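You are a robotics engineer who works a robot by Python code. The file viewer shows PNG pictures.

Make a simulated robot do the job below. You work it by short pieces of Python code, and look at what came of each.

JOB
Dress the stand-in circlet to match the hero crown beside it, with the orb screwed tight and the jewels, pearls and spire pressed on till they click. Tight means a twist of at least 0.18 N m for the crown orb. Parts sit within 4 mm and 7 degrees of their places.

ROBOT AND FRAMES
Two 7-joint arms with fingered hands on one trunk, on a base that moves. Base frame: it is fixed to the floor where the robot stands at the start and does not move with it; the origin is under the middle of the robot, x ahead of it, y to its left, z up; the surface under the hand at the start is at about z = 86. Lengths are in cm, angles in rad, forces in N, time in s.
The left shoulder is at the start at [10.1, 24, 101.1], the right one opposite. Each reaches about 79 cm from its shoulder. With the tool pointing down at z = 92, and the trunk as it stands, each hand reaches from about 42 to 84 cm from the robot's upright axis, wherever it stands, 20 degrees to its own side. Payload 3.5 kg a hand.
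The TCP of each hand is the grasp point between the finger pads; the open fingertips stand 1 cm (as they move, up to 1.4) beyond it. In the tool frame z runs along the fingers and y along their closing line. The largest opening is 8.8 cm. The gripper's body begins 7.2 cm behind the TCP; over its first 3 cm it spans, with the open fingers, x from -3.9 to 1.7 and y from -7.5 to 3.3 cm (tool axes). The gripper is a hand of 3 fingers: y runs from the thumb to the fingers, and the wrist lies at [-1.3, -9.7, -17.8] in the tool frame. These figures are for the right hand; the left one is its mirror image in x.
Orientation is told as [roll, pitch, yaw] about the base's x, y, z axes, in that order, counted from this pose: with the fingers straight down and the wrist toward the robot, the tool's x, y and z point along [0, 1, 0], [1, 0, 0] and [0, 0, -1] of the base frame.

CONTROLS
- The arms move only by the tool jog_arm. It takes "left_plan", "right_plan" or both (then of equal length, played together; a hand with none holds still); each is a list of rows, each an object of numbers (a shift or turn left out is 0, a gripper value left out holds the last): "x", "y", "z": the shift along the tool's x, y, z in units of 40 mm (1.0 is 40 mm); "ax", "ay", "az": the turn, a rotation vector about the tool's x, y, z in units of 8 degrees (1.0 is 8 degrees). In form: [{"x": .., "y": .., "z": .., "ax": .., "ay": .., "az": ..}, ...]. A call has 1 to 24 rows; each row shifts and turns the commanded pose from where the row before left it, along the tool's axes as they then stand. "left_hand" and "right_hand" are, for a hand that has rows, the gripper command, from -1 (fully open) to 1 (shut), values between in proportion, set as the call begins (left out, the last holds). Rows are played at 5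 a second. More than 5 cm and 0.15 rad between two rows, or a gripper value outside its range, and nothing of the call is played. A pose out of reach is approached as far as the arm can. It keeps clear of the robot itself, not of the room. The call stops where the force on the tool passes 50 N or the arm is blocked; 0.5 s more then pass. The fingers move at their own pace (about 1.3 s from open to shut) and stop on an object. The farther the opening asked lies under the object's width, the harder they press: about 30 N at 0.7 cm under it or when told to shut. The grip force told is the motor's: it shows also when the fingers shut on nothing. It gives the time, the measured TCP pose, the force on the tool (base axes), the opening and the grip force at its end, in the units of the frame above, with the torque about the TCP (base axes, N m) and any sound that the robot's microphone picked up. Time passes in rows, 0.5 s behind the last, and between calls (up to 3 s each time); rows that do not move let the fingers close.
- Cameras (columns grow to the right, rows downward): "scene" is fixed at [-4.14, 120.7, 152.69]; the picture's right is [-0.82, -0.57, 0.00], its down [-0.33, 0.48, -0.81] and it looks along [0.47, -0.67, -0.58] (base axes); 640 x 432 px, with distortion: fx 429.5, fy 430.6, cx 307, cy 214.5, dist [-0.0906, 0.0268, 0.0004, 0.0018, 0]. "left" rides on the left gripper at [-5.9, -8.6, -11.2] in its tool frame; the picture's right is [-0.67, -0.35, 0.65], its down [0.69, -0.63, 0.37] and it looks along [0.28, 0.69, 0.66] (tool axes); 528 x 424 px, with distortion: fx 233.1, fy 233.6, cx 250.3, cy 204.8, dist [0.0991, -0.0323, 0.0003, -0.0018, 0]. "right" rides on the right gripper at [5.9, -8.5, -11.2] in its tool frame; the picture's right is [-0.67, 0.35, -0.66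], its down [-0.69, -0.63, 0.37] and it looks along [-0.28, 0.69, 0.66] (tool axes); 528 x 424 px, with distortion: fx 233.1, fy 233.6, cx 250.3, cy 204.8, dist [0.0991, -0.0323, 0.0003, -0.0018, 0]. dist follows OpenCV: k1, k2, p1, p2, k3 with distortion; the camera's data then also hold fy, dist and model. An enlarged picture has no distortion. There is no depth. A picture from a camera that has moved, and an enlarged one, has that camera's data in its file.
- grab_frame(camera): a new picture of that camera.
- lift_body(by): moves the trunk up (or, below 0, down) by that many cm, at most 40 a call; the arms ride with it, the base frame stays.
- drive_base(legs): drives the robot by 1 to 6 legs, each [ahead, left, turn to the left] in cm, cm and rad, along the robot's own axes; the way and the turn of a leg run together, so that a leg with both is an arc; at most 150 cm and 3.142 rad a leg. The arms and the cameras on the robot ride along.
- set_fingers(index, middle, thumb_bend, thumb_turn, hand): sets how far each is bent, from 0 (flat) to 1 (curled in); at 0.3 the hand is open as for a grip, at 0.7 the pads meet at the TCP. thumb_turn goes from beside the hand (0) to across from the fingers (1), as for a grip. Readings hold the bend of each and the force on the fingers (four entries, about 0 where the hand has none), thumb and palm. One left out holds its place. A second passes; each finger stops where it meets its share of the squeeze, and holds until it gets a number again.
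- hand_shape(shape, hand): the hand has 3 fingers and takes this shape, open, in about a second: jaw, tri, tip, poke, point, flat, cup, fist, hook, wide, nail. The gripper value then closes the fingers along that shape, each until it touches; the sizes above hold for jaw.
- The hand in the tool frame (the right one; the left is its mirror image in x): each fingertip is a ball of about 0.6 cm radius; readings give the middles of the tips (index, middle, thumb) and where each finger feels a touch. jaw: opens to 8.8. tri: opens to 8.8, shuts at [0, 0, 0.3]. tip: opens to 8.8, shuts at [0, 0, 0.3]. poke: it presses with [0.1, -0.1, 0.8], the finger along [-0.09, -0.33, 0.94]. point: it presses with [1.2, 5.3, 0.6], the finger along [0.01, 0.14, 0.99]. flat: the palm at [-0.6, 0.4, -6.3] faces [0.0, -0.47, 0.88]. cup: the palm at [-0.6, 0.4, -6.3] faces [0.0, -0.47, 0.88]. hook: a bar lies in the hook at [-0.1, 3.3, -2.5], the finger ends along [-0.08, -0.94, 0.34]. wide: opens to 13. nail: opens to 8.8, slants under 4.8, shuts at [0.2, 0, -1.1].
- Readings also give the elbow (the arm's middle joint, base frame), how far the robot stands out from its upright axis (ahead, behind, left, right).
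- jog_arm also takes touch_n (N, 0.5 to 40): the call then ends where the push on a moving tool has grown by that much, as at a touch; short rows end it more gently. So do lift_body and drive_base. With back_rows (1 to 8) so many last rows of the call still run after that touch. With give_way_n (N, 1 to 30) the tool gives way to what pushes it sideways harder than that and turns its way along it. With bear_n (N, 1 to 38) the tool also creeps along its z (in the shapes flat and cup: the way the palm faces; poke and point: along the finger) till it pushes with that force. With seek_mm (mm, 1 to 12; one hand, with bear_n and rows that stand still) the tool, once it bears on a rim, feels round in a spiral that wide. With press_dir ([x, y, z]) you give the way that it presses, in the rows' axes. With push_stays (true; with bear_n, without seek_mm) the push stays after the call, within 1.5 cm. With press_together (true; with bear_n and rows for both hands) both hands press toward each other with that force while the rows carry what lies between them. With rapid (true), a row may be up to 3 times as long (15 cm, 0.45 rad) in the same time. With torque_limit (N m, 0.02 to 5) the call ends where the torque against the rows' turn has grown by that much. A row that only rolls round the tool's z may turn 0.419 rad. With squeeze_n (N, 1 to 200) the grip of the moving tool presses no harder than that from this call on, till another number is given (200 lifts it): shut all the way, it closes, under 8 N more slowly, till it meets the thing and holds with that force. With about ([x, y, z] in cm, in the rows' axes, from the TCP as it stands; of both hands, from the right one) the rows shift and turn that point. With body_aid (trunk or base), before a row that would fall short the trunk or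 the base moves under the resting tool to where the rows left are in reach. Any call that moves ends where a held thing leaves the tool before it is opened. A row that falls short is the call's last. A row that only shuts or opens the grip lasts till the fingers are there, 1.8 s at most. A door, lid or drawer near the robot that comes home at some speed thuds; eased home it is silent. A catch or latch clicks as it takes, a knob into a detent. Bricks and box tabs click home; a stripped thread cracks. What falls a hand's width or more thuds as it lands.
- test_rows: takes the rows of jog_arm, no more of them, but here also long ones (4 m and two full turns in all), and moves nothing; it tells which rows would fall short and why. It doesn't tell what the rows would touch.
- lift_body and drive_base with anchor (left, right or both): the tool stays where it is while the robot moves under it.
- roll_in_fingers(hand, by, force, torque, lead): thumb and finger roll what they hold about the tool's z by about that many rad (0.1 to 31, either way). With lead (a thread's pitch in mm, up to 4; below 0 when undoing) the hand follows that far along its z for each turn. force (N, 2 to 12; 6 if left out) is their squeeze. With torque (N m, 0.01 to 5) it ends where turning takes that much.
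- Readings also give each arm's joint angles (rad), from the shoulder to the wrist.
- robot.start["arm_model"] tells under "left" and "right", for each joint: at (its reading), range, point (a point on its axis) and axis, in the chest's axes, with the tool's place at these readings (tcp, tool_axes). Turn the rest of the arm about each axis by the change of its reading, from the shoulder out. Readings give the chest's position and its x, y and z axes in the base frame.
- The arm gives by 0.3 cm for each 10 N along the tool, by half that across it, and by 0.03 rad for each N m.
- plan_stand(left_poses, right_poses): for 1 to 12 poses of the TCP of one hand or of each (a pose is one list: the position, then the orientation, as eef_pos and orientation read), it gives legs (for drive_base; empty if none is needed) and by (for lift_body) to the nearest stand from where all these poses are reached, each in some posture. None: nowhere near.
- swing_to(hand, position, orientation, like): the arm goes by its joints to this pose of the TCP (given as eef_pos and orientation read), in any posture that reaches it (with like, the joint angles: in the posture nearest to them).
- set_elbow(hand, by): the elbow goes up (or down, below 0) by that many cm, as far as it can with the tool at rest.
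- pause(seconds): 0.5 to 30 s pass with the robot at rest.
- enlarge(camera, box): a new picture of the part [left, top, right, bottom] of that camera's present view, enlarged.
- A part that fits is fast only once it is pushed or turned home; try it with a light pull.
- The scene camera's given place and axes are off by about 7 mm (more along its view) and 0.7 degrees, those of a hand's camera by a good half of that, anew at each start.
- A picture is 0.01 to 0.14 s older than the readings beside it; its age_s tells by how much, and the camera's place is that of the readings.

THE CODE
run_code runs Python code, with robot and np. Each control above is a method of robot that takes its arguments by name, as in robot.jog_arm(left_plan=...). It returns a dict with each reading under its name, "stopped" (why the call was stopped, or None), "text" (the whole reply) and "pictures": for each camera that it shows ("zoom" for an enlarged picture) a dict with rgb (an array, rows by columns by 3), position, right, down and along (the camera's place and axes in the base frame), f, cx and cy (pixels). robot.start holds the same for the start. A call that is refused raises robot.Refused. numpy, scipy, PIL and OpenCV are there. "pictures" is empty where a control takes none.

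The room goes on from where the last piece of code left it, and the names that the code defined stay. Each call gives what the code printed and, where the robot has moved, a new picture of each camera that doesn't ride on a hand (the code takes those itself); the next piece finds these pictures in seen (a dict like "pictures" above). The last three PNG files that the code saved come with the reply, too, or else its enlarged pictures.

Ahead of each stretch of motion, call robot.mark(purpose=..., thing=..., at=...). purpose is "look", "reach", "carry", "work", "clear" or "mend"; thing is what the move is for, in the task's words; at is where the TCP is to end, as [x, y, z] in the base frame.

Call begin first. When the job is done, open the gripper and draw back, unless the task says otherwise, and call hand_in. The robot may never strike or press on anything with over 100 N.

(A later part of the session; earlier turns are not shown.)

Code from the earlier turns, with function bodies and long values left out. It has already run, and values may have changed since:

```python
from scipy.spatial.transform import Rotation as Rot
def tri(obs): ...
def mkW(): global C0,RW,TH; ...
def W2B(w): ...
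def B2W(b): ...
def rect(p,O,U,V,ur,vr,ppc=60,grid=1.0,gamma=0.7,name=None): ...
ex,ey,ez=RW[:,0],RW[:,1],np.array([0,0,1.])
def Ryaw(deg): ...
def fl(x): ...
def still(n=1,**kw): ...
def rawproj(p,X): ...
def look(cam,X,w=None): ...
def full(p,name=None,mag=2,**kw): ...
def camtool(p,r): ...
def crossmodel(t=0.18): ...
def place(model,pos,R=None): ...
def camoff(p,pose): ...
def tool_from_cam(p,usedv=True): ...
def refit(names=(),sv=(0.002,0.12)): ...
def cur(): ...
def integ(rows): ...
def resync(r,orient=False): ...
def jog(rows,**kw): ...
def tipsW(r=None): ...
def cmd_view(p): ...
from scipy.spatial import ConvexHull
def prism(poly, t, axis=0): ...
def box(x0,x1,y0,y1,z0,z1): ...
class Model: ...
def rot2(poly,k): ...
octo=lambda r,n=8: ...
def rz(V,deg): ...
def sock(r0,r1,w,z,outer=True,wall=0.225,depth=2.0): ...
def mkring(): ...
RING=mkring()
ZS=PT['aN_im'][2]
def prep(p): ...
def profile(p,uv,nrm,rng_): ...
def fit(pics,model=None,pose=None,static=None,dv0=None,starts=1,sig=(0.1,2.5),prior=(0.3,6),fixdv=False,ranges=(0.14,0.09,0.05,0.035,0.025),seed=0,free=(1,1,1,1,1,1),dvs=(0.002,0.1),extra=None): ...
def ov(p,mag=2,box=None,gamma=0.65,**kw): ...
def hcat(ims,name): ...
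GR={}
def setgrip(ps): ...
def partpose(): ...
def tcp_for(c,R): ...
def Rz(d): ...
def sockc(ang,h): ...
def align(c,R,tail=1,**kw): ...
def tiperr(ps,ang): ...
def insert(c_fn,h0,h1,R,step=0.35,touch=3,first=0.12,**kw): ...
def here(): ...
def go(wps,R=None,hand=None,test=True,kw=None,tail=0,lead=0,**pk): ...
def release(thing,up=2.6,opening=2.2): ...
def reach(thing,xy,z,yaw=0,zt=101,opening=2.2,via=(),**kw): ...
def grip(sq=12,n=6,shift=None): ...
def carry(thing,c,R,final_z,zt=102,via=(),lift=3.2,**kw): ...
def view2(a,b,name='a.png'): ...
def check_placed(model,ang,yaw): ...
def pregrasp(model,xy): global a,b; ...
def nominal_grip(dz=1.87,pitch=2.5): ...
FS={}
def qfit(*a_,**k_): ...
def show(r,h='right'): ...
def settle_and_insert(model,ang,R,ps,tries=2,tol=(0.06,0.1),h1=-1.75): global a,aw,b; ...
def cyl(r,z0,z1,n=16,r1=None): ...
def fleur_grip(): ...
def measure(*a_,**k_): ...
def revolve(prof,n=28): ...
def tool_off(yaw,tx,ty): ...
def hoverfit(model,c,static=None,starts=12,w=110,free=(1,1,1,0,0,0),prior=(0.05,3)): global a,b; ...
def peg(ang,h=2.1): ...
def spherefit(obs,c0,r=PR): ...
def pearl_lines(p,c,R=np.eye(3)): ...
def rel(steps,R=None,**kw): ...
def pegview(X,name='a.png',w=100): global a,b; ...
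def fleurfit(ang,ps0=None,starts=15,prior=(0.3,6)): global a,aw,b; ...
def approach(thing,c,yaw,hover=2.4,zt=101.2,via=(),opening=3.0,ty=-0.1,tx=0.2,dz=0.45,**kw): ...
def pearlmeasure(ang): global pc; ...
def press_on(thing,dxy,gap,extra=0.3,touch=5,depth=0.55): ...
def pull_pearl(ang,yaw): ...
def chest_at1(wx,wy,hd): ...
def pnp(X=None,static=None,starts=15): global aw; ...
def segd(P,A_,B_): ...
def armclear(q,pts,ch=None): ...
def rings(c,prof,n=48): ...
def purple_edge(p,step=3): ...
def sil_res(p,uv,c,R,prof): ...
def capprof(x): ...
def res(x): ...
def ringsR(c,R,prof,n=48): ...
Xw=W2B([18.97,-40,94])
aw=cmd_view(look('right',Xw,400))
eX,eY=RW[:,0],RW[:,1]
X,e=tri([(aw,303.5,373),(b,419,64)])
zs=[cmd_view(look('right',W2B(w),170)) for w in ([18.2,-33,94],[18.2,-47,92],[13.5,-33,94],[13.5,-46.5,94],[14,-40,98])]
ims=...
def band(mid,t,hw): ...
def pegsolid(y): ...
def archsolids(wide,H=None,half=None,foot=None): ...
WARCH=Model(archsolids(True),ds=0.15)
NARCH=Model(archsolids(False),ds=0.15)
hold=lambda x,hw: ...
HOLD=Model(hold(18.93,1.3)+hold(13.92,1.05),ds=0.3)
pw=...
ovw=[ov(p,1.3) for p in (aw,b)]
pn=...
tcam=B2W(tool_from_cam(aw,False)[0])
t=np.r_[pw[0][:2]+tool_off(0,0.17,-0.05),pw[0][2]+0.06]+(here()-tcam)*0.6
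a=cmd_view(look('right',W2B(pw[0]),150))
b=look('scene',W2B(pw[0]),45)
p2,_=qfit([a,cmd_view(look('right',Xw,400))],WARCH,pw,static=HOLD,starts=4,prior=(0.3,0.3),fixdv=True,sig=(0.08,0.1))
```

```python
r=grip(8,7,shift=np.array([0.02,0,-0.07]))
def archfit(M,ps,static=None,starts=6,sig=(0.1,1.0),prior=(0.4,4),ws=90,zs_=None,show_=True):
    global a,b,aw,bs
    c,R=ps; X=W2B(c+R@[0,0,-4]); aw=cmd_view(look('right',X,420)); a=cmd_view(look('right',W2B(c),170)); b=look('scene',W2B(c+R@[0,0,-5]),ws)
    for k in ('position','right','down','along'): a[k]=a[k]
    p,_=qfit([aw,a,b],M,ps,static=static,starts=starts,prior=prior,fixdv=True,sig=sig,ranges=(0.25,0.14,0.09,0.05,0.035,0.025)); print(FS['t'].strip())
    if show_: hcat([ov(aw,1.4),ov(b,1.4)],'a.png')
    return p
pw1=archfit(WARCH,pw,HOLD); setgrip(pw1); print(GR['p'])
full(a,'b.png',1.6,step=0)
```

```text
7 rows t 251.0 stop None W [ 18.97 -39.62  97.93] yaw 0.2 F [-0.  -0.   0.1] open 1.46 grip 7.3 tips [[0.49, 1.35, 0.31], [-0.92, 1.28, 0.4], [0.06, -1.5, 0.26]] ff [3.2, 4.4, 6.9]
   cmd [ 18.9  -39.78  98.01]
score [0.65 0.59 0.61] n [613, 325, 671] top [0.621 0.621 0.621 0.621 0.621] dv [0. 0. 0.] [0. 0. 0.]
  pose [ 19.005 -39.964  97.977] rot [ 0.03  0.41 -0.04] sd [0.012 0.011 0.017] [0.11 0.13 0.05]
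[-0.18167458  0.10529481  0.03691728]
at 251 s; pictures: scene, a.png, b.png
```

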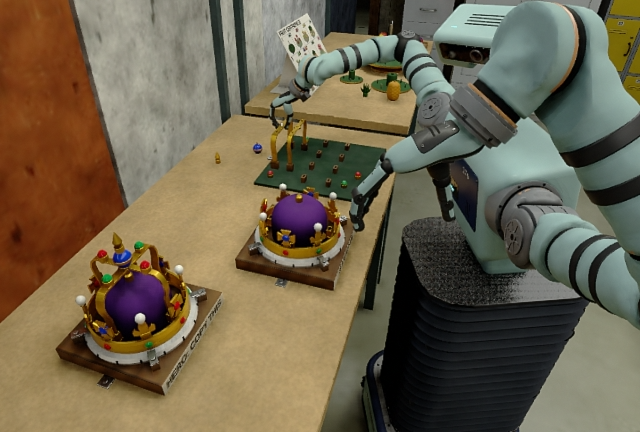

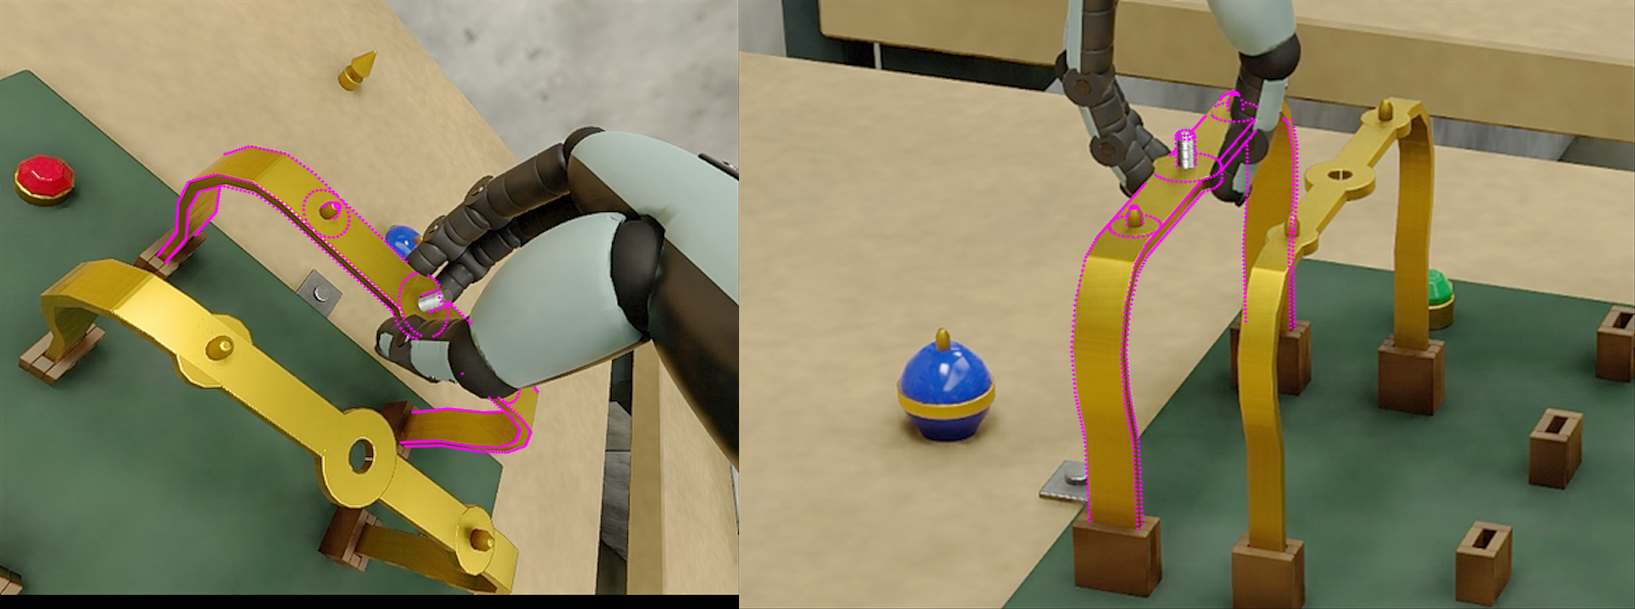

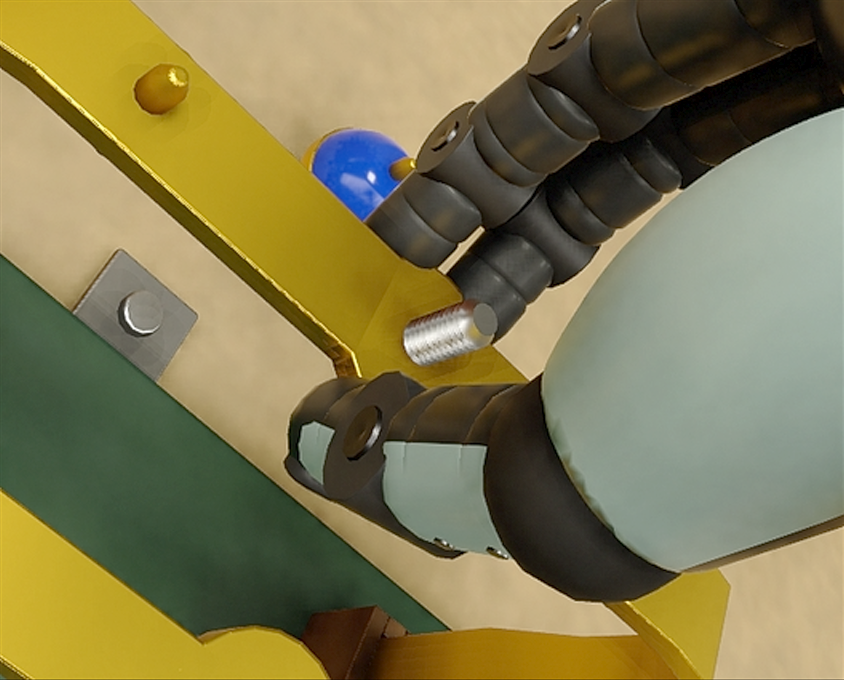

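```python
tp,tR=tcp_for(np.array([0,0,109.4]),np.eye(3)); h=here()
robot.mark(purpose='carry',thing='wide arch',at=fl(W2B([tp[0],tp[1],102.8])))
r=go([h+[0,0,2.8]],v0=0.3,vend=1.2,acc=0.4,kw={'touch_n':5})
if not r['stopped']:
    pw2=archfit(WARCH,partpose(),HOLD); setgrip(pw2); print(GR['p'])
```

```text
4 rows t 252.6 stop None W [ 18.96 -39.73 100.82] yaw 0.1 F [ 0.6  0.8 -1.1] open 1.52 grip 7.6 tips [[0.49, 1.35, 0.31], [-1.0, 1.27, 0.51], [0.1, -1.48, 0.28]] ff [3.2, 3.8, 6.8]
   cmd [ 18.9  -39.78 100.81]
score [0.68 0.63 0.61] n [746, 349, 796] top [0.64  0.614 0.579 0.521 0.515] dv [0. 0. 0.] [0. 0. 0.]
  pose [ 19.037 -39.961 100.659] rot [ 3.04  0.2  -1.92] sd [0.01  0.01  0.014] [0.08 0.09 0.04]
[-0.17917707  0.13732878  0.15438054]
at 253 s; pictures: scene, a.png
```

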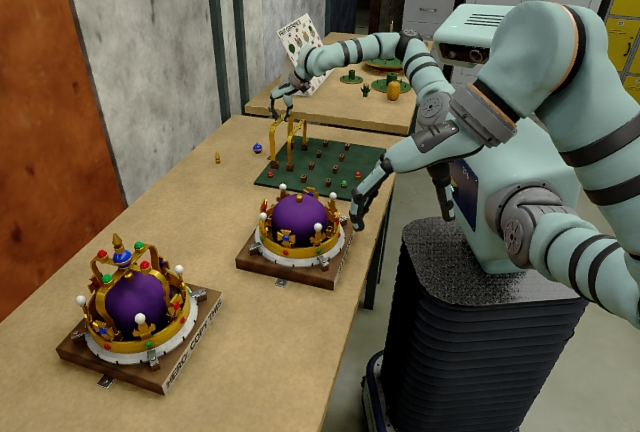

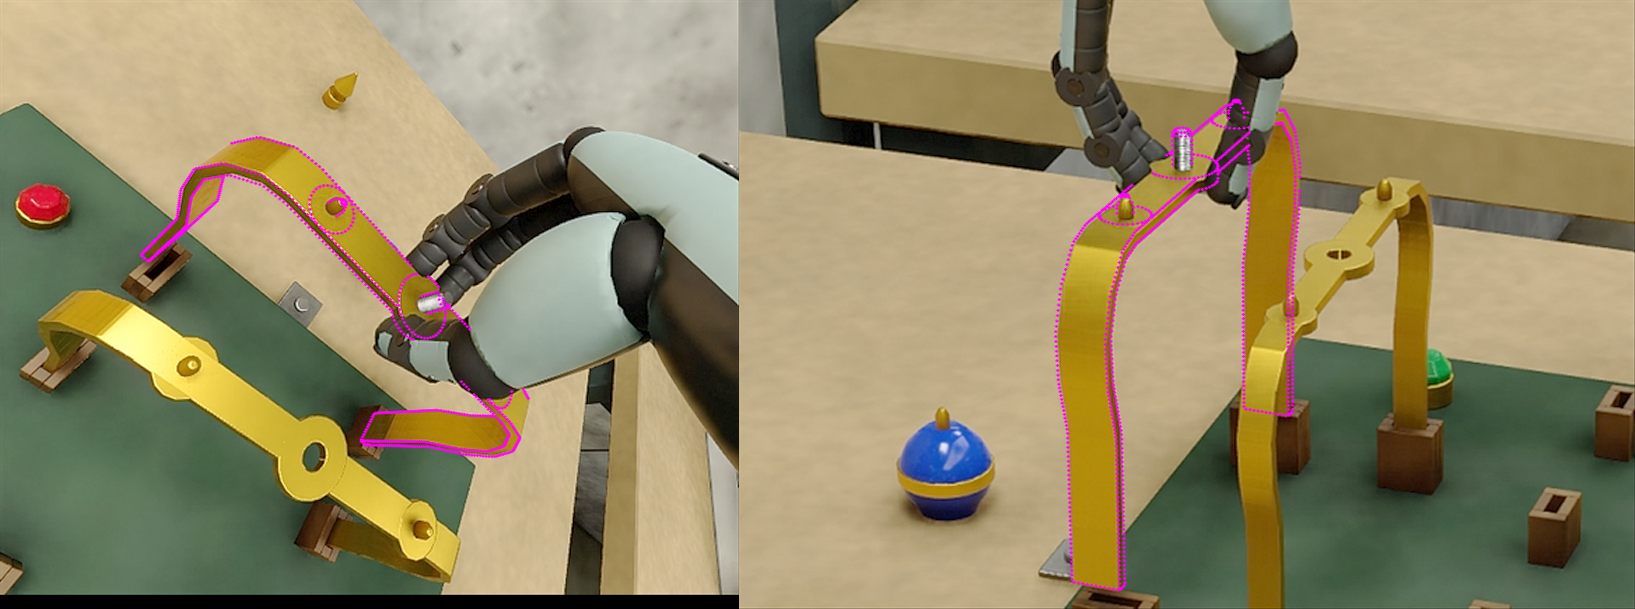

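```python
tp,tR=tcp_for(np.array([0,0,109.9]),np.eye(3)); h=here()
r=go([[h[0],h[1],113.3],[tp[0],tp[1],113.3],tp],tR,v0=1.2,vend=0.4,acc=0.7,vmax=3.2,blend=[5,2],turn=(0.1,0.8),tail=1)
pw3=archfit(WARCH,partpose(),None,ws=130,starts=10,sig=(0.15,1.5)); setgrip(pw3); print(GR['p'])
```

```text
23 rows t 258.0 stop None W [ -0.04   0.11 110.13] yaw 2.0 F [-0.1  0.3 -1.5] open 1.37 grip 8.0 tips [[0.58, 1.32, 0.41], [-1.0, 1.26, 0.29], [0.1, -1.48, 0.28]] ff [2.7, 4.5, 6.8]
   cmd [ -0.14   0.18 110.04]
score [0.57 0.48 0.57] n [762, 351, 807] top [0.544 0.543 0.497 0.49  0.49 ] dv [0. 0. 0.] [0. 0. 0.]
  pose [ -0.062   0.025 109.804] rot [-1.27  2.57  0.19] sd [0.012 0.011 0.018] [0.09 0.11 0.05]
[-0.14687368  0.07607447  0.24859977]
at 258 s; pictures: scene, a.png
```

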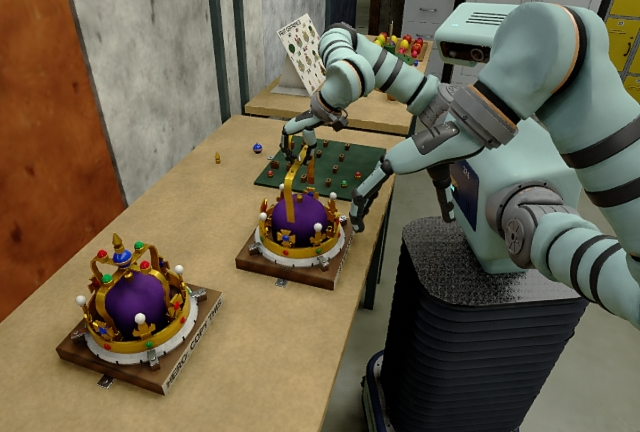

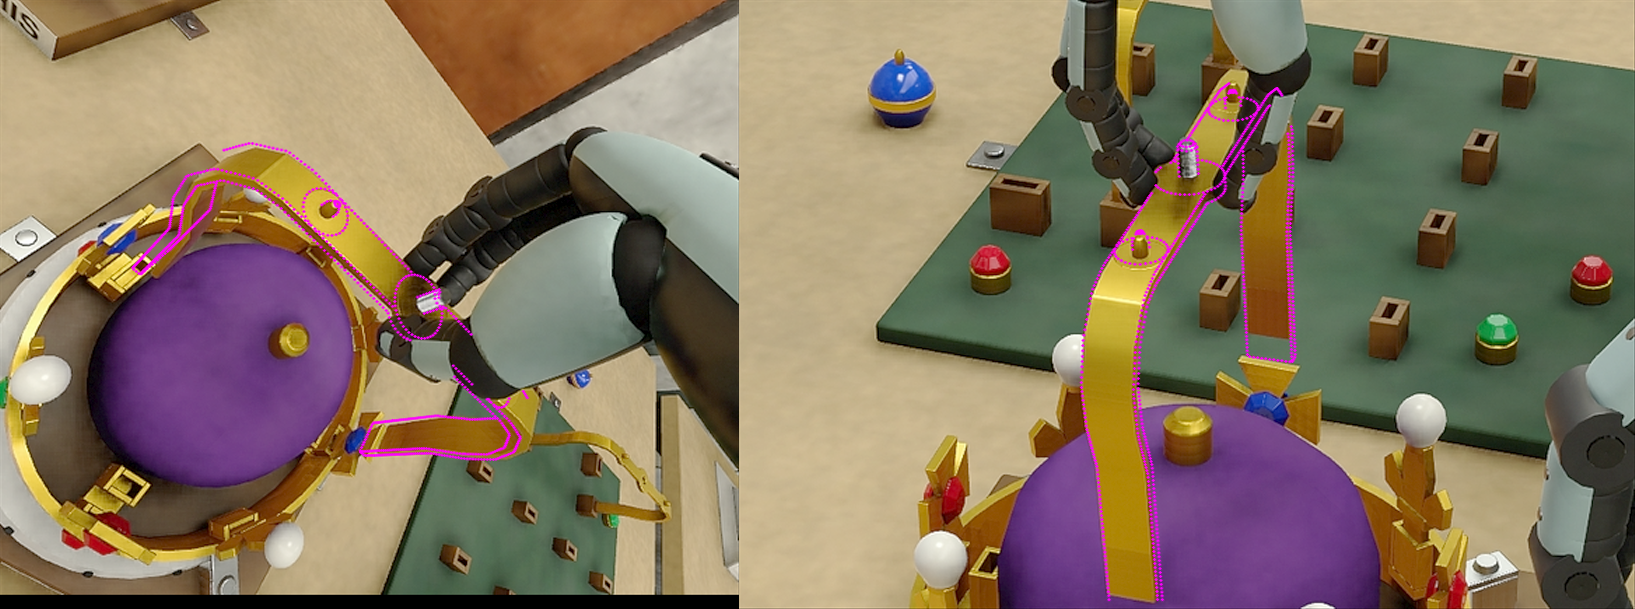

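```python
best=[]
for rx in (-8,-6,-4,-2):
    p,_=qfit([aw,a,b],WARCH,(pw3[0],Rot.from_euler('xyz',[rx,2,0],degrees=True).as_matrix()),starts=5,prior=(0.4,6),fixdv=True,sig=(0.1,1.5),ranges=(0.25,0.14,0.09,0.05,0.035,0.025)); print(FS['t'].strip()); best.append((FS['s'].mean(),p))
pw3=max(best,key=lambda x:x[0])[1]
pw3,_=qfit([aw,a,b],WARCH,pw3,prior=(0.4,6),fixdv=True); print(FS['t'])
hcat([ov(aw,1.4),ov(b,1.4)],'a.png'); 
bz=look('scene',W2B(pw3[0]),40)
hcat([full(a,None,1.4,step=0),full(bz,None,1.4,step=0)],'b.png')
```

```text
score [0.66 0.66 0.61] n [750, 340, 824] top [0.638 0.553 0.549 0.528 0.434] dv [0. 0. 0.] [0. 0. 0.]
  pose [ -0.019  -0.022 109.94 ] rot [-4.3   1.44  0.  ] sd [0.01  0.01  0.014] [0.07 0.09 0.04]
score [0.66 0.66 0.61] n [750, 339, 824] top [0.637 0.637 0.637 0.633 0.451] dv [0. 0. 0.] [0. 0. 0.]
  pose [ -0.019  -0.022 109.94 ] rot [-4.3   1.44  0.01] sd [0.01  0.01  0.014] [0.07 0.09 0.04]
score [0.66 0.66 0.61] n [751, 338, 824] top [0.637 0.637 0.637 0.595 0.497] dv [0. 0. 0.] [0. 0. 0.]
  pose [ -0.019  -0.022 109.94 ] rot [-4.3   1.44  0.01] sd [0.01  0.01  0.014] [0.07 0.09 0.04]
score [0.66 0.66 0.61] n [751, 338, 825] top [0.641 0.641 0.641 0.518 0.51 ] dv [0. 0. 0.] [0. 0. 0.]
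  pose [ -0.019  -0.022 109.94 ] rot [-4.3   1.44  0.01] sd [0.01  0.01  0.014] [0.07 0.09 0.04]
score [0.66 0.66 0.61] n [750, 338, 825] top [0.641] dv [0. 0. 0.] [0. 0. 0.]
  pose [ -0.019  -0.022 109.94 ] rot [-4.3   1.44  0.01] sd [0.01  0.01  0.014] [0.07 0.09 0.04]
at 258 s; pictures: a.png, b.png
```

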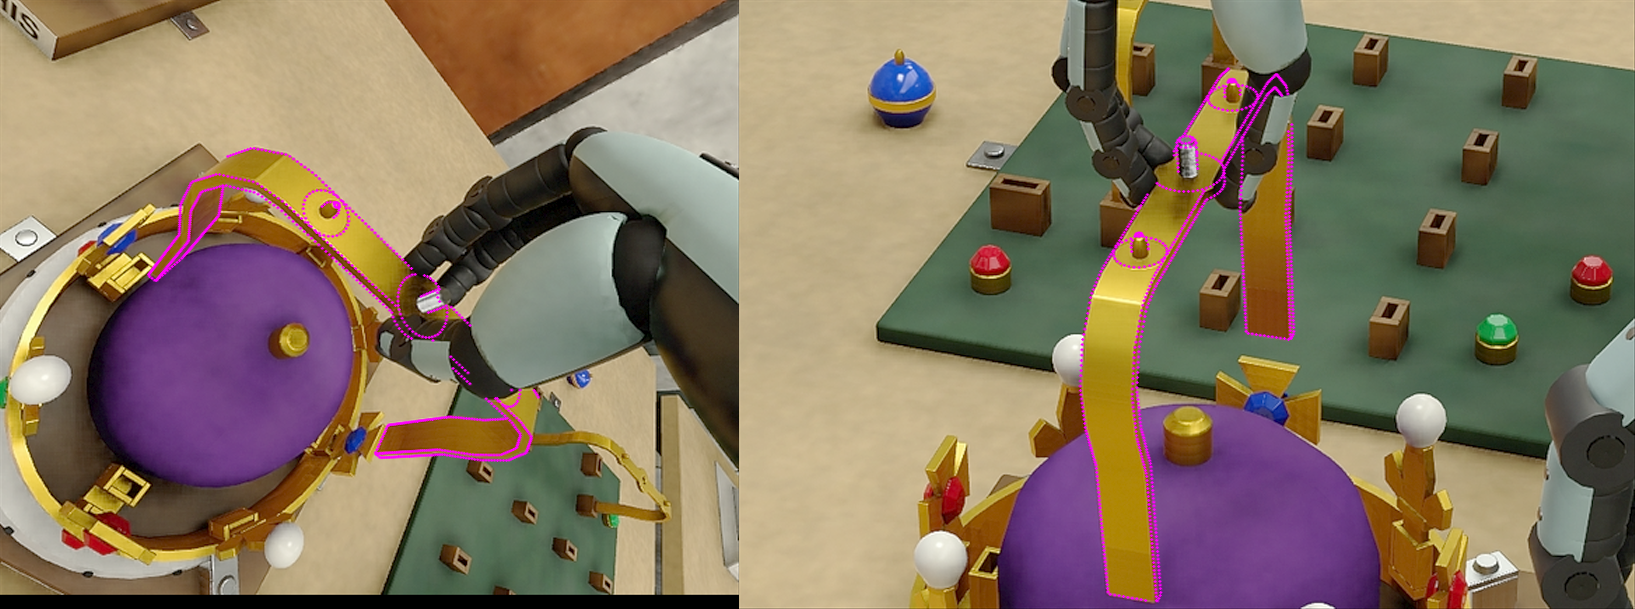

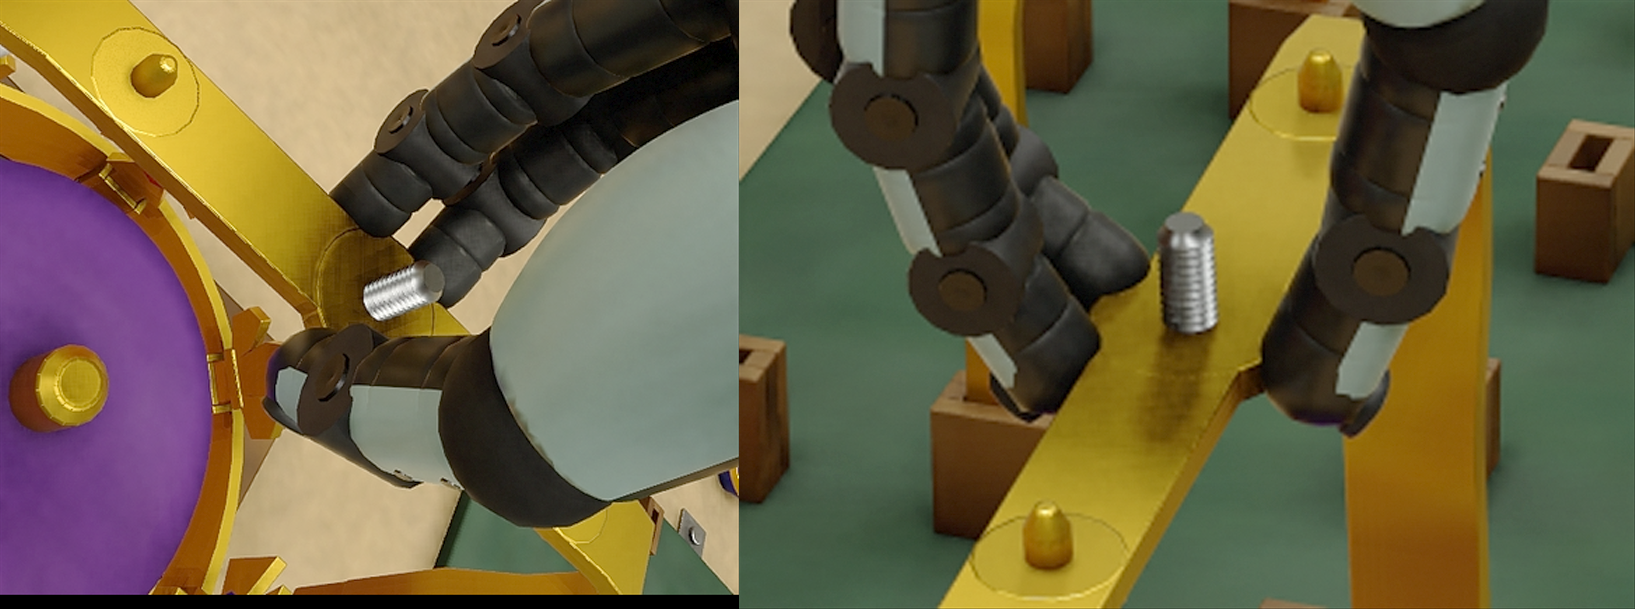

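```python
setgrip(pw3)
tp,tR=tcp_for(np.array([0,0,108.0]),np.eye(3))
r=go([tp],tR,v0=0.3,vend=0.3,acc=0.3,turn=(0,0.6),wmax=0.025,tail=1,kw={'touch_n':3})
def archfit2(M,ps,ws=130,rs=(0,-2.5,2.5),static=None):
    global a,b,aw
    c,R=ps; X=W2B(c+R@[0,0,-4]); aw=cmd_view(look('right',X,420)); a=cmd_view(look('right',W2B(c),170)); b=look('scene',W2B(c+R@[0,0,-5]),ws); best=[]
    for rx in rs:
        p,_=qfit([aw,a,b],M,(c,R@Rot.from_euler('x',rx,degrees=True).as_matrix()),static=static,starts=3,prior=(0.4,6),fixdv=True,sig=(0.1,1.2),ranges=(0.25,0.14,0.09,0.05,0.035,0.025)); best.append((FS['s'].mean(),p))
    p,_=qfit([aw,a,b],M,max(best,key=lambda x:x[0])[1],static=static,prior=(0.4,6),fixdv=True); print(FS['t'].strip())
    hcat([ov(aw,1.4),ov(b,1.4)],'a.png'); return p
def feet(ps,H): 
    f=np.array([ps[0]+ps[1]@[0,s*7.2,-H] for s in (1,-1)]); print('feet',np.round(f,2).tolist()); return f
pw4=archfit2(WARCH,partpose()); setgrip(pw4); feet(pw4,10.95); print(GR['p'])
```

```text
6 rows t 259.4 stop None W [ -0.     0.14 107.99] yaw 2.1 F [ 0.8 -0.  -2. ] open 1.46 grip 8.0 tips [[0.5, 1.3, 0.31], [-1.0, 1.26, 0.29], [0.08, -1.51, 0.3]] ff [3.6, 5.0, 7.8]
   cmd [ -0.13   0.2  108.12]
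score [0.64 0.59 0.62] n [752, 334, 814] top [0.623] dv [0. 0. 0.] [0. 0. 0.]
  pose [ -0.031  -0.067 107.865] rot [ 0.64 -0.78  0.76] sd [0.01  0.01  0.015] [0.08 0.09 0.04]
feet [[0.02, 7.26, 97.0], [0.21, -7.14, 96.84]]
[-0.27144172  0.08111671  0.24781575]
at 259 s; pictures: scene, a.png
```

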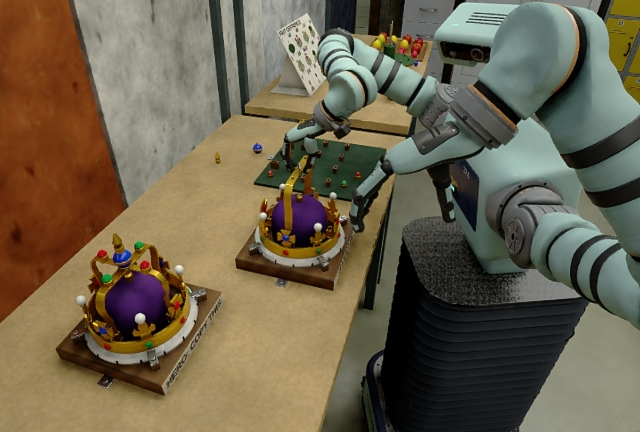

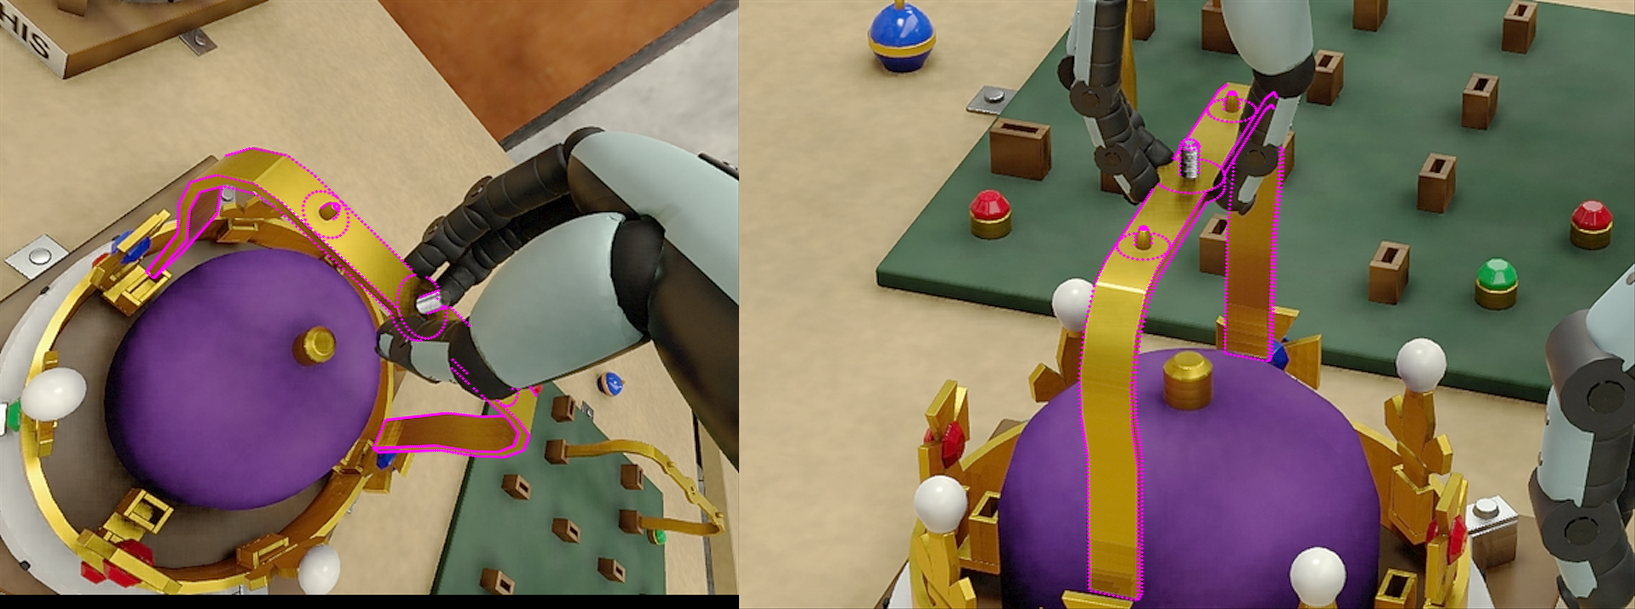

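```python
tp,tR=tcp_for(np.array([0,0,105.0]),np.eye(3))
r=go([tp],tR,v0=0.4,vend=0.25,acc=0.3,turn=(0,0.6),wmax=0.02,tail=1,kw={'touch_n':2.5})
CAPOCC=revolve([(6.33,90.35),(6.37,95.0),(5.8,97.0),(3.4,98.9),(0.8,99.65)],n=24)
CAPM=Model([revolve([(0.8,99.65),(0.8,100.85),(0.48,101.15)],n=20)],occl=[CAPOCC])
pw5=archfit2(WARCH,partpose(),rs=(0,-1.5,1.5),static=CAPM); feet(pw5,10.95)
f1=cmd_view(look('right',W2B([0,7.2,94]),70)); f2=cmd_view(look('right',W2B([0,-7.2,94]),70)); f3=look('scene',W2B([0,7.2,94.5]),35)
def sockline(ang,hw):
    R_=Rz(ang); return [W2B(np.array([[6.93,-hw,ZS],[7.47,-hw,ZS],[7.47,hw,ZS],[6.93,hw,ZS],[6.93,-hw,ZS]])@R_.T)]
def footline(ps,H,hw): return [W2B(np.array([[-hw,s*7.0,-H],[hw,s*7.0,-H],[hw,s*7.4,-H],[-hw,s*7.4,-H],[-hw,s*7.0,-H]])@ps[1].T+ps[0]) for s in(1,-1)]
L=sockline(90,0.84)+sockline(270,0.84)+footline(pw5,10.95,0.77)
hcat([full(p,None,1.0,step=0,lines=L) for p in (f1,f2,f3)],'b.png')
```

```text
6 rows t 261.0 stop None W [  0.14   0.26 105.14] yaw 1.2 F [ 0.6  0.  -0.7] open 1.46 grip 7.7 tips [[0.5, 1.3, 0.31], [-1.0, 1.26, 0.29], [0.08, -1.51, 0.3]] ff [3.5, 5.0, 7.8]
   cmd [ -0.09   0.27 105.25]
score [0.62 0.63 0.57] n [788, 343, 766] top [0.605] dv [0. 0. 0.] [0. 0. 0.]
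  pose [  0.067   0.05  105.075] rot [ 0.1   0.05 -0.02] sd [0.011 0.009 0.016] [0.08 0.12 0.05]
feet [[0.06, 7.27, 94.14], [0.05, -7.13, 94.11]]
at 261 s; pictures: scene, a.png, b.png
```

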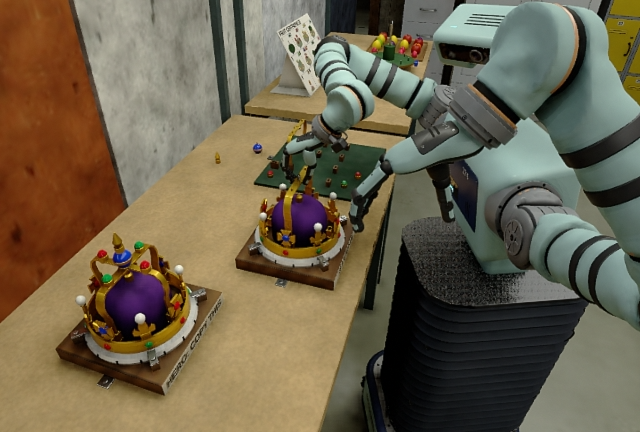

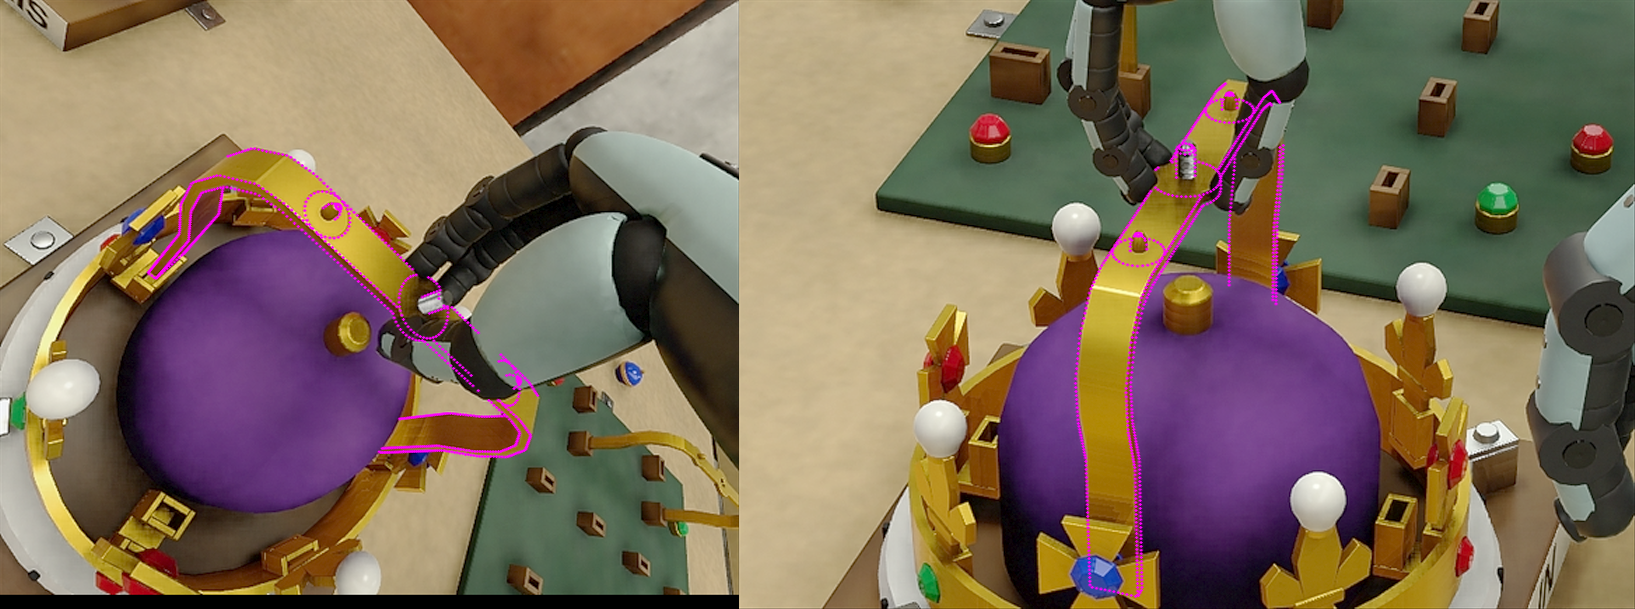

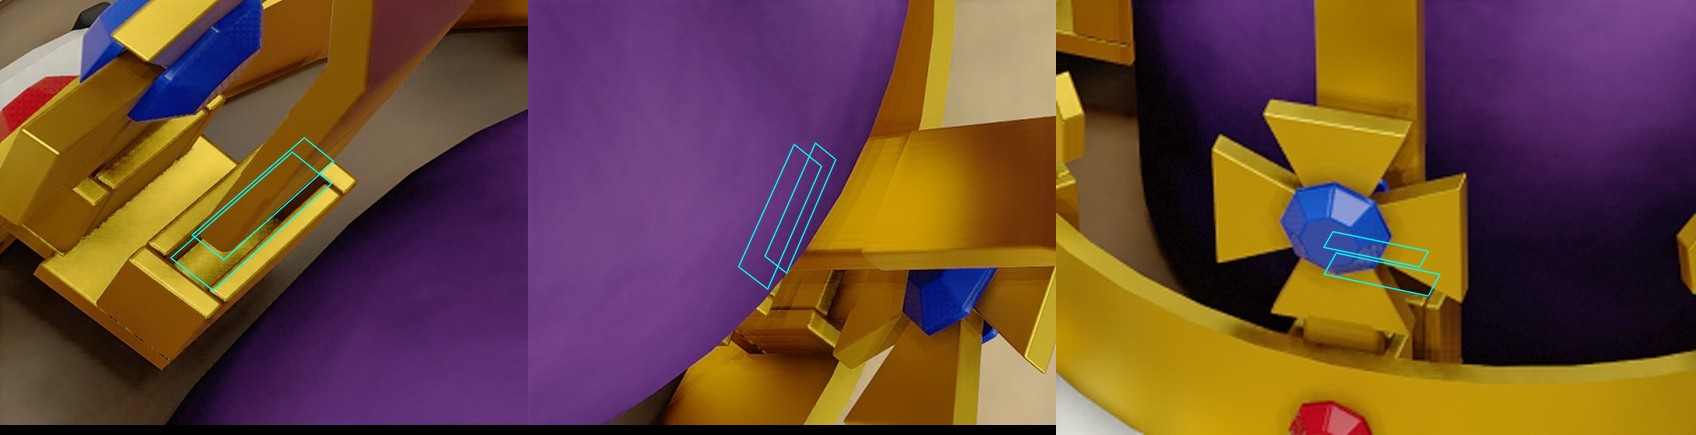

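```python
import copy
def addocc(M,solids):
    M2=copy.copy(M); M2.eq=list(M.eq)+[np.unique(np.round(ConvexHull(V).equations,5),axis=0) for V in solids]; return M2
RINGC=addocc(RING,[CAPOCC])
def relfit(M,ps,pts,static=None,w=110):
    static=static or RINGC
    zs=[cmd_view(look('right',W2B(X),w)) for X in pts]; pics=[aw,a]+zs
    for p in pics:
        for k in ('position','right','down','along'): pass
    _,dv=qfit([aw]+zs,static=addocc(static,[V@ps[1].T+ps[0] for V in M.solids]) if hasattr(M,'solids') else static,starts=15,sig=(0.08,0),ranges=(0.2,0.12,0.07,0.04)); print(FS['t'].strip())
    p,dv=qfit(pics+[b],M,ps,static=static,dv0=dv,starts=3,prior=(0.4,6),sig=(0.05,0.5),ranges=(0.09,0.05,0.035,0.025)); print(FS['t'].strip())
    return p,zs
WARCH.solids=archsolids(True); NARCH.solids=archsolids(False)
pw6,zs=relfit(WARCH,pw5,[[0,7.2,94.5],[-7.2,0,94],[0,-7.2,97]]); feet(pw6,10.95)
hcat([ov(p,1.05) for p in zs],'b.png')
```

```text
score [0.64 0.63 0.54 0.57] n [755, 213, 153, 113] top [0.611 0.611 0.611 0.611 0.611] dv [0.0006 0.0002 0.0008] [ 0.05 -0.09 -0.03]
score [0.62 0.64 0.63 0.63 0.51 0.64 0.54 0.59 0.57 0.57] n [790, 759, 345, 54, 192, 215, 154, 224, 114, 763] top [0.599 0.599 0.599] dv [0.0012 0.0002 0.0006] [ 0.04 -0.11 -0.02]
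  pose [  0.098  -0.038 105.062] rot [ 0.2  -0.07  0.06] sd [0.01  0.015 0.015] [0.08 0.09 0.05]
feet [[0.1, 7.2, 94.14], [0.12, -7.2, 94.09]]
at 261 s; pictures: b.png
```

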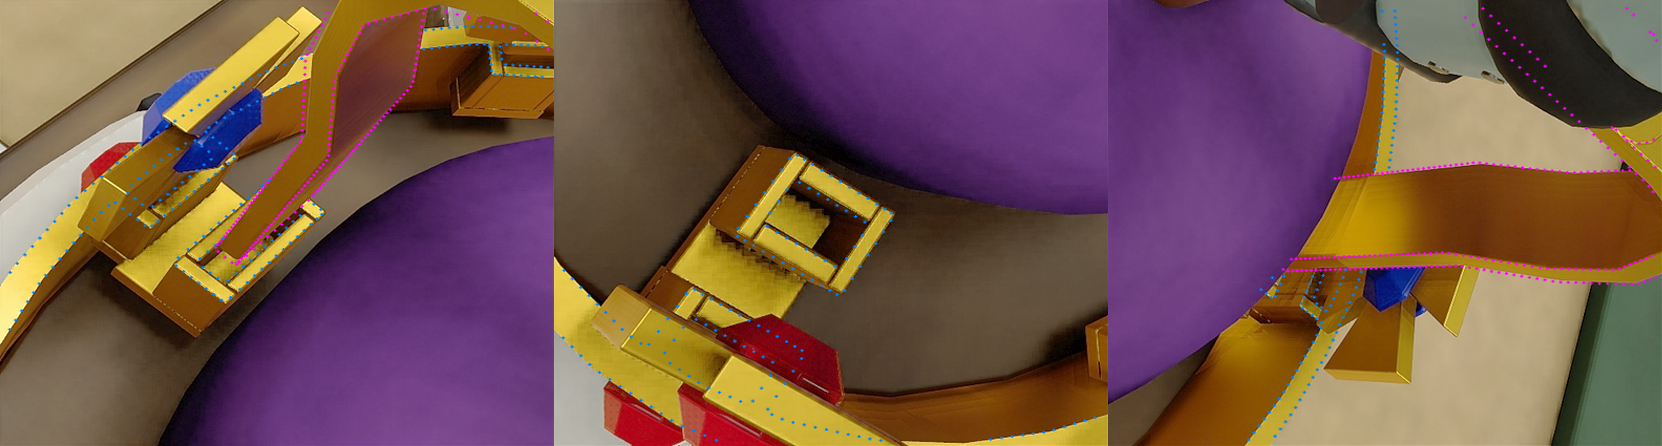

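```python
setgrip(pw6)
r=rel([[-0.09,0,-0.12],[0,0,-0.2],[0,0,-0.22],[0,0,-0.25],[0,0,-0.3],[0,0,-0.35],[0,0,-0.35],[0,0,-0.25],[0,0,-0.2],[0,0,-0.2]],touch_n=2.5)
pw7=archfit2(WARCH,partpose(),rs=(0,-1.5,1.5),static=CAPM); feet(pw7,10.9)
f1=cmd_view(look('right',W2B([0,7.2,94]),70)); full(f1,'b.png',1.3,step=0)
```

```text
10 rows t 263.8 stop stopped in row 10 (right hand): the force on the tool changed by as much as was asked; the commanded pose now lies on the row's line, as far along as the tool got W [ -0.12   0.27 102.98] yaw 1.1 F [ 0.8  0.3 -0.9] open 1.46 grip 7.6 tips [[0.5, 1.3, 0.31], [-1.0, 1.26, 0.29], [0.08, -1.51, 0.3]] ff [2.6, 5.7, 7.7]
   extra {'stopped in row 10 (right hand)': "the force on the tool changed by as much as was asked; the commanded pose now lies on the row's line, as far along as the tool got"}
   resync; planned [ -0.18   0.27 102.81] now [ -0.14   0.32 103.01]
score [0.64 0.58 0.56] n [684, 319, 725] top [0.596] dv [0. 0. 0.] [0. 0. 0.]
  pose [ -0.094   0.069 102.941] rot [ 0.3  -0.35  0.64] sd [0.011 0.011 0.016] [0.1  0.14 0.06]
feet [[-0.11, 7.33, 92.08], [0.05, -7.07, 92.0]]
at 264 s; pictures: scene, a.png, b.png
```

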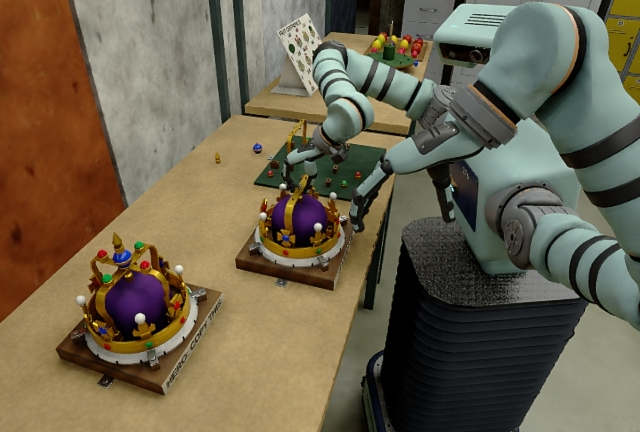

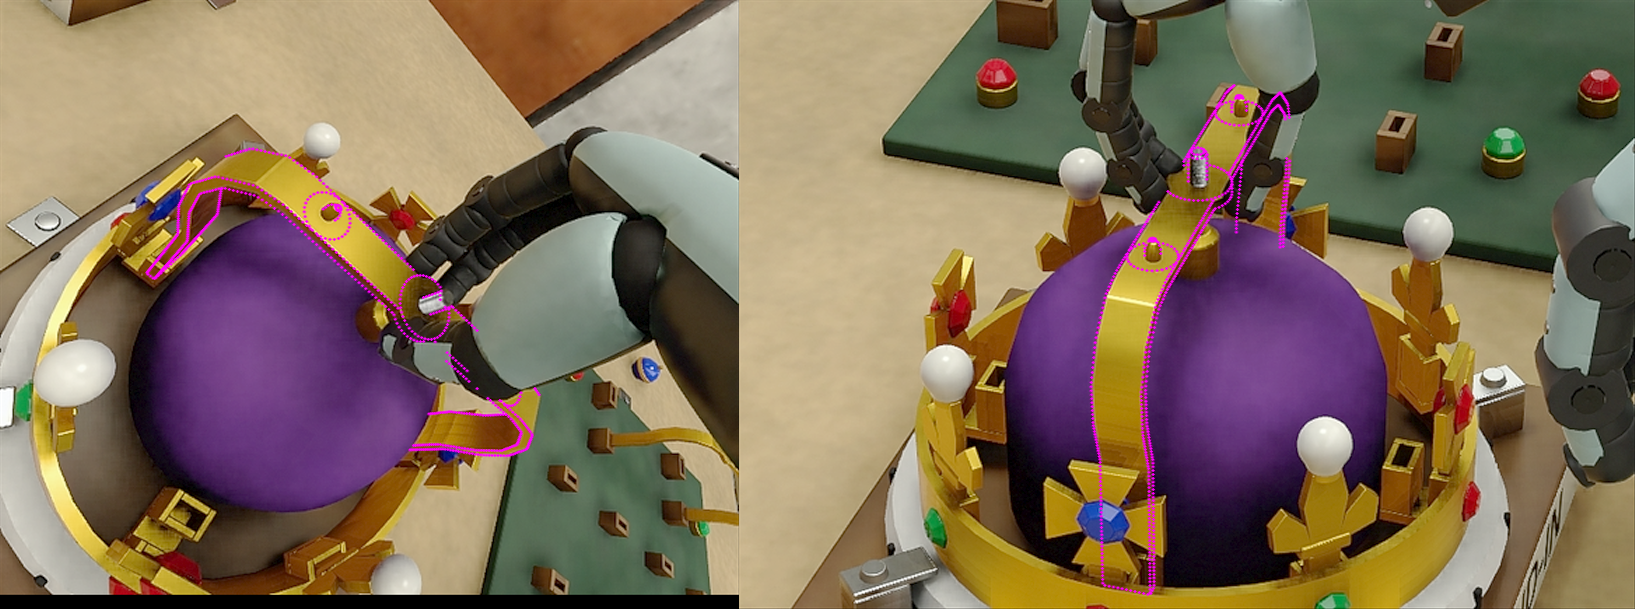

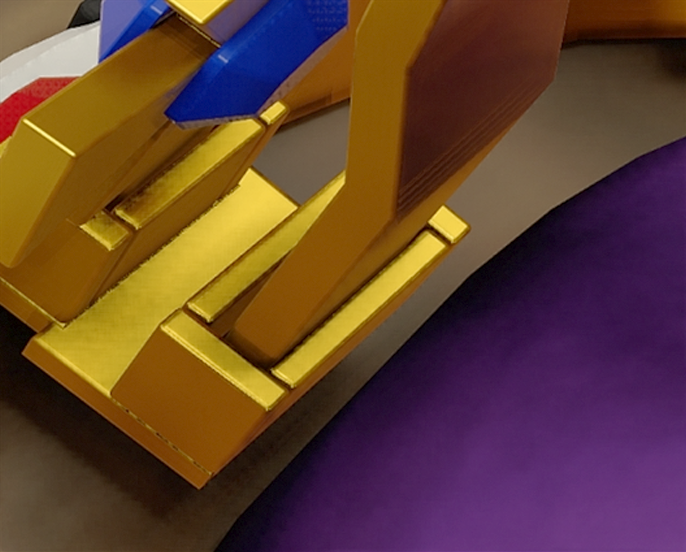

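```python
r=release('wide arch',up=2.9,opening=3.5)
t=np.r_[pn[0][:2]+tool_off(0,0.17,-0.08),pn[0][2]+0.05]
robot.mark(purpose='reach',thing='narrow arch',at=fl(W2B(t)))
r=go([[1,-3,106.3],[t[0],t[1],104.5],t+[0,0,1.9]],Ryaw(0),blend=[2,4],v0=2.0,vend=0.4,acc=1.0,turn=(0.05,0.6),tail=1)
pn1=archfit2(NARCH,pn,ws=90,rs=(0,),static=HOLD); tcam=B2W(tool_from_cam(aw,False)[0]); print('tool-part',np.round(tcam-pn1[0],2))
bw=look('scene',W2B([0,0,99]),100)
pwS,_=qfit([bw],WARCH,(np.array([0,0,102.85]),np.eye(3)),static=CAPM,starts=6,prior=(0.1,3),fixdv=True,sig=(0.05,1),free=(1,0,1,0,1,1)); print(FS['t']); hcat([ov(bw,1.5)],'b.png')
```

```text
5 rows t 266.3 stop None W [  0.01   0.3  105.82] yaw 1.2 F [0.3 0.3 0.5] open 3.34 grip 0.1 tips [[0.49, 2.27, 0.38], [-0.82, 2.28, 0.33], [0.01, -2.48, 0.38]] ff [0.0, 0.0, 0.1]
   cmd [ -0.14   0.32 105.91]
16 rows t 270.3 stop None W [ 13.72 -39.72 100.33] yaw 0.1 F [-0.8  0.9 -0.7] open 3.35 grip 0.1 tips [[0.49, 2.27, 0.38], [-0.82, 2.28, 0.33], [0.01, -2.48, 0.38]] ff [0.0, 0.0, 0.0]
   cmd [ 13.84 -39.77 100.4 ]
score [0.61 0.57 0.63] n [619, 343, 696] top [0.608] dv [0. 0. 0.] [0. 0. 0.]
  pose [ 13.988 -39.975  98.487] rot [0.25 0.45 0.11] sd [0.011 0.012 0.018] [0.11 0.13 0.06]
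tool-part [-0.21  0.26  1.89]
score [0.65] n [683] top [0.655 0.655 0.655 0.655 0.655] dv [0. 0. 0.] [0. 0. 0.]
  pose [  0.015   0.    102.824] rot [0.   0.14 0.36] sd [0.008 0.    0.016] [0.   0.15 0.05]
at 270 s; pictures: scene, a.png, b.png
```

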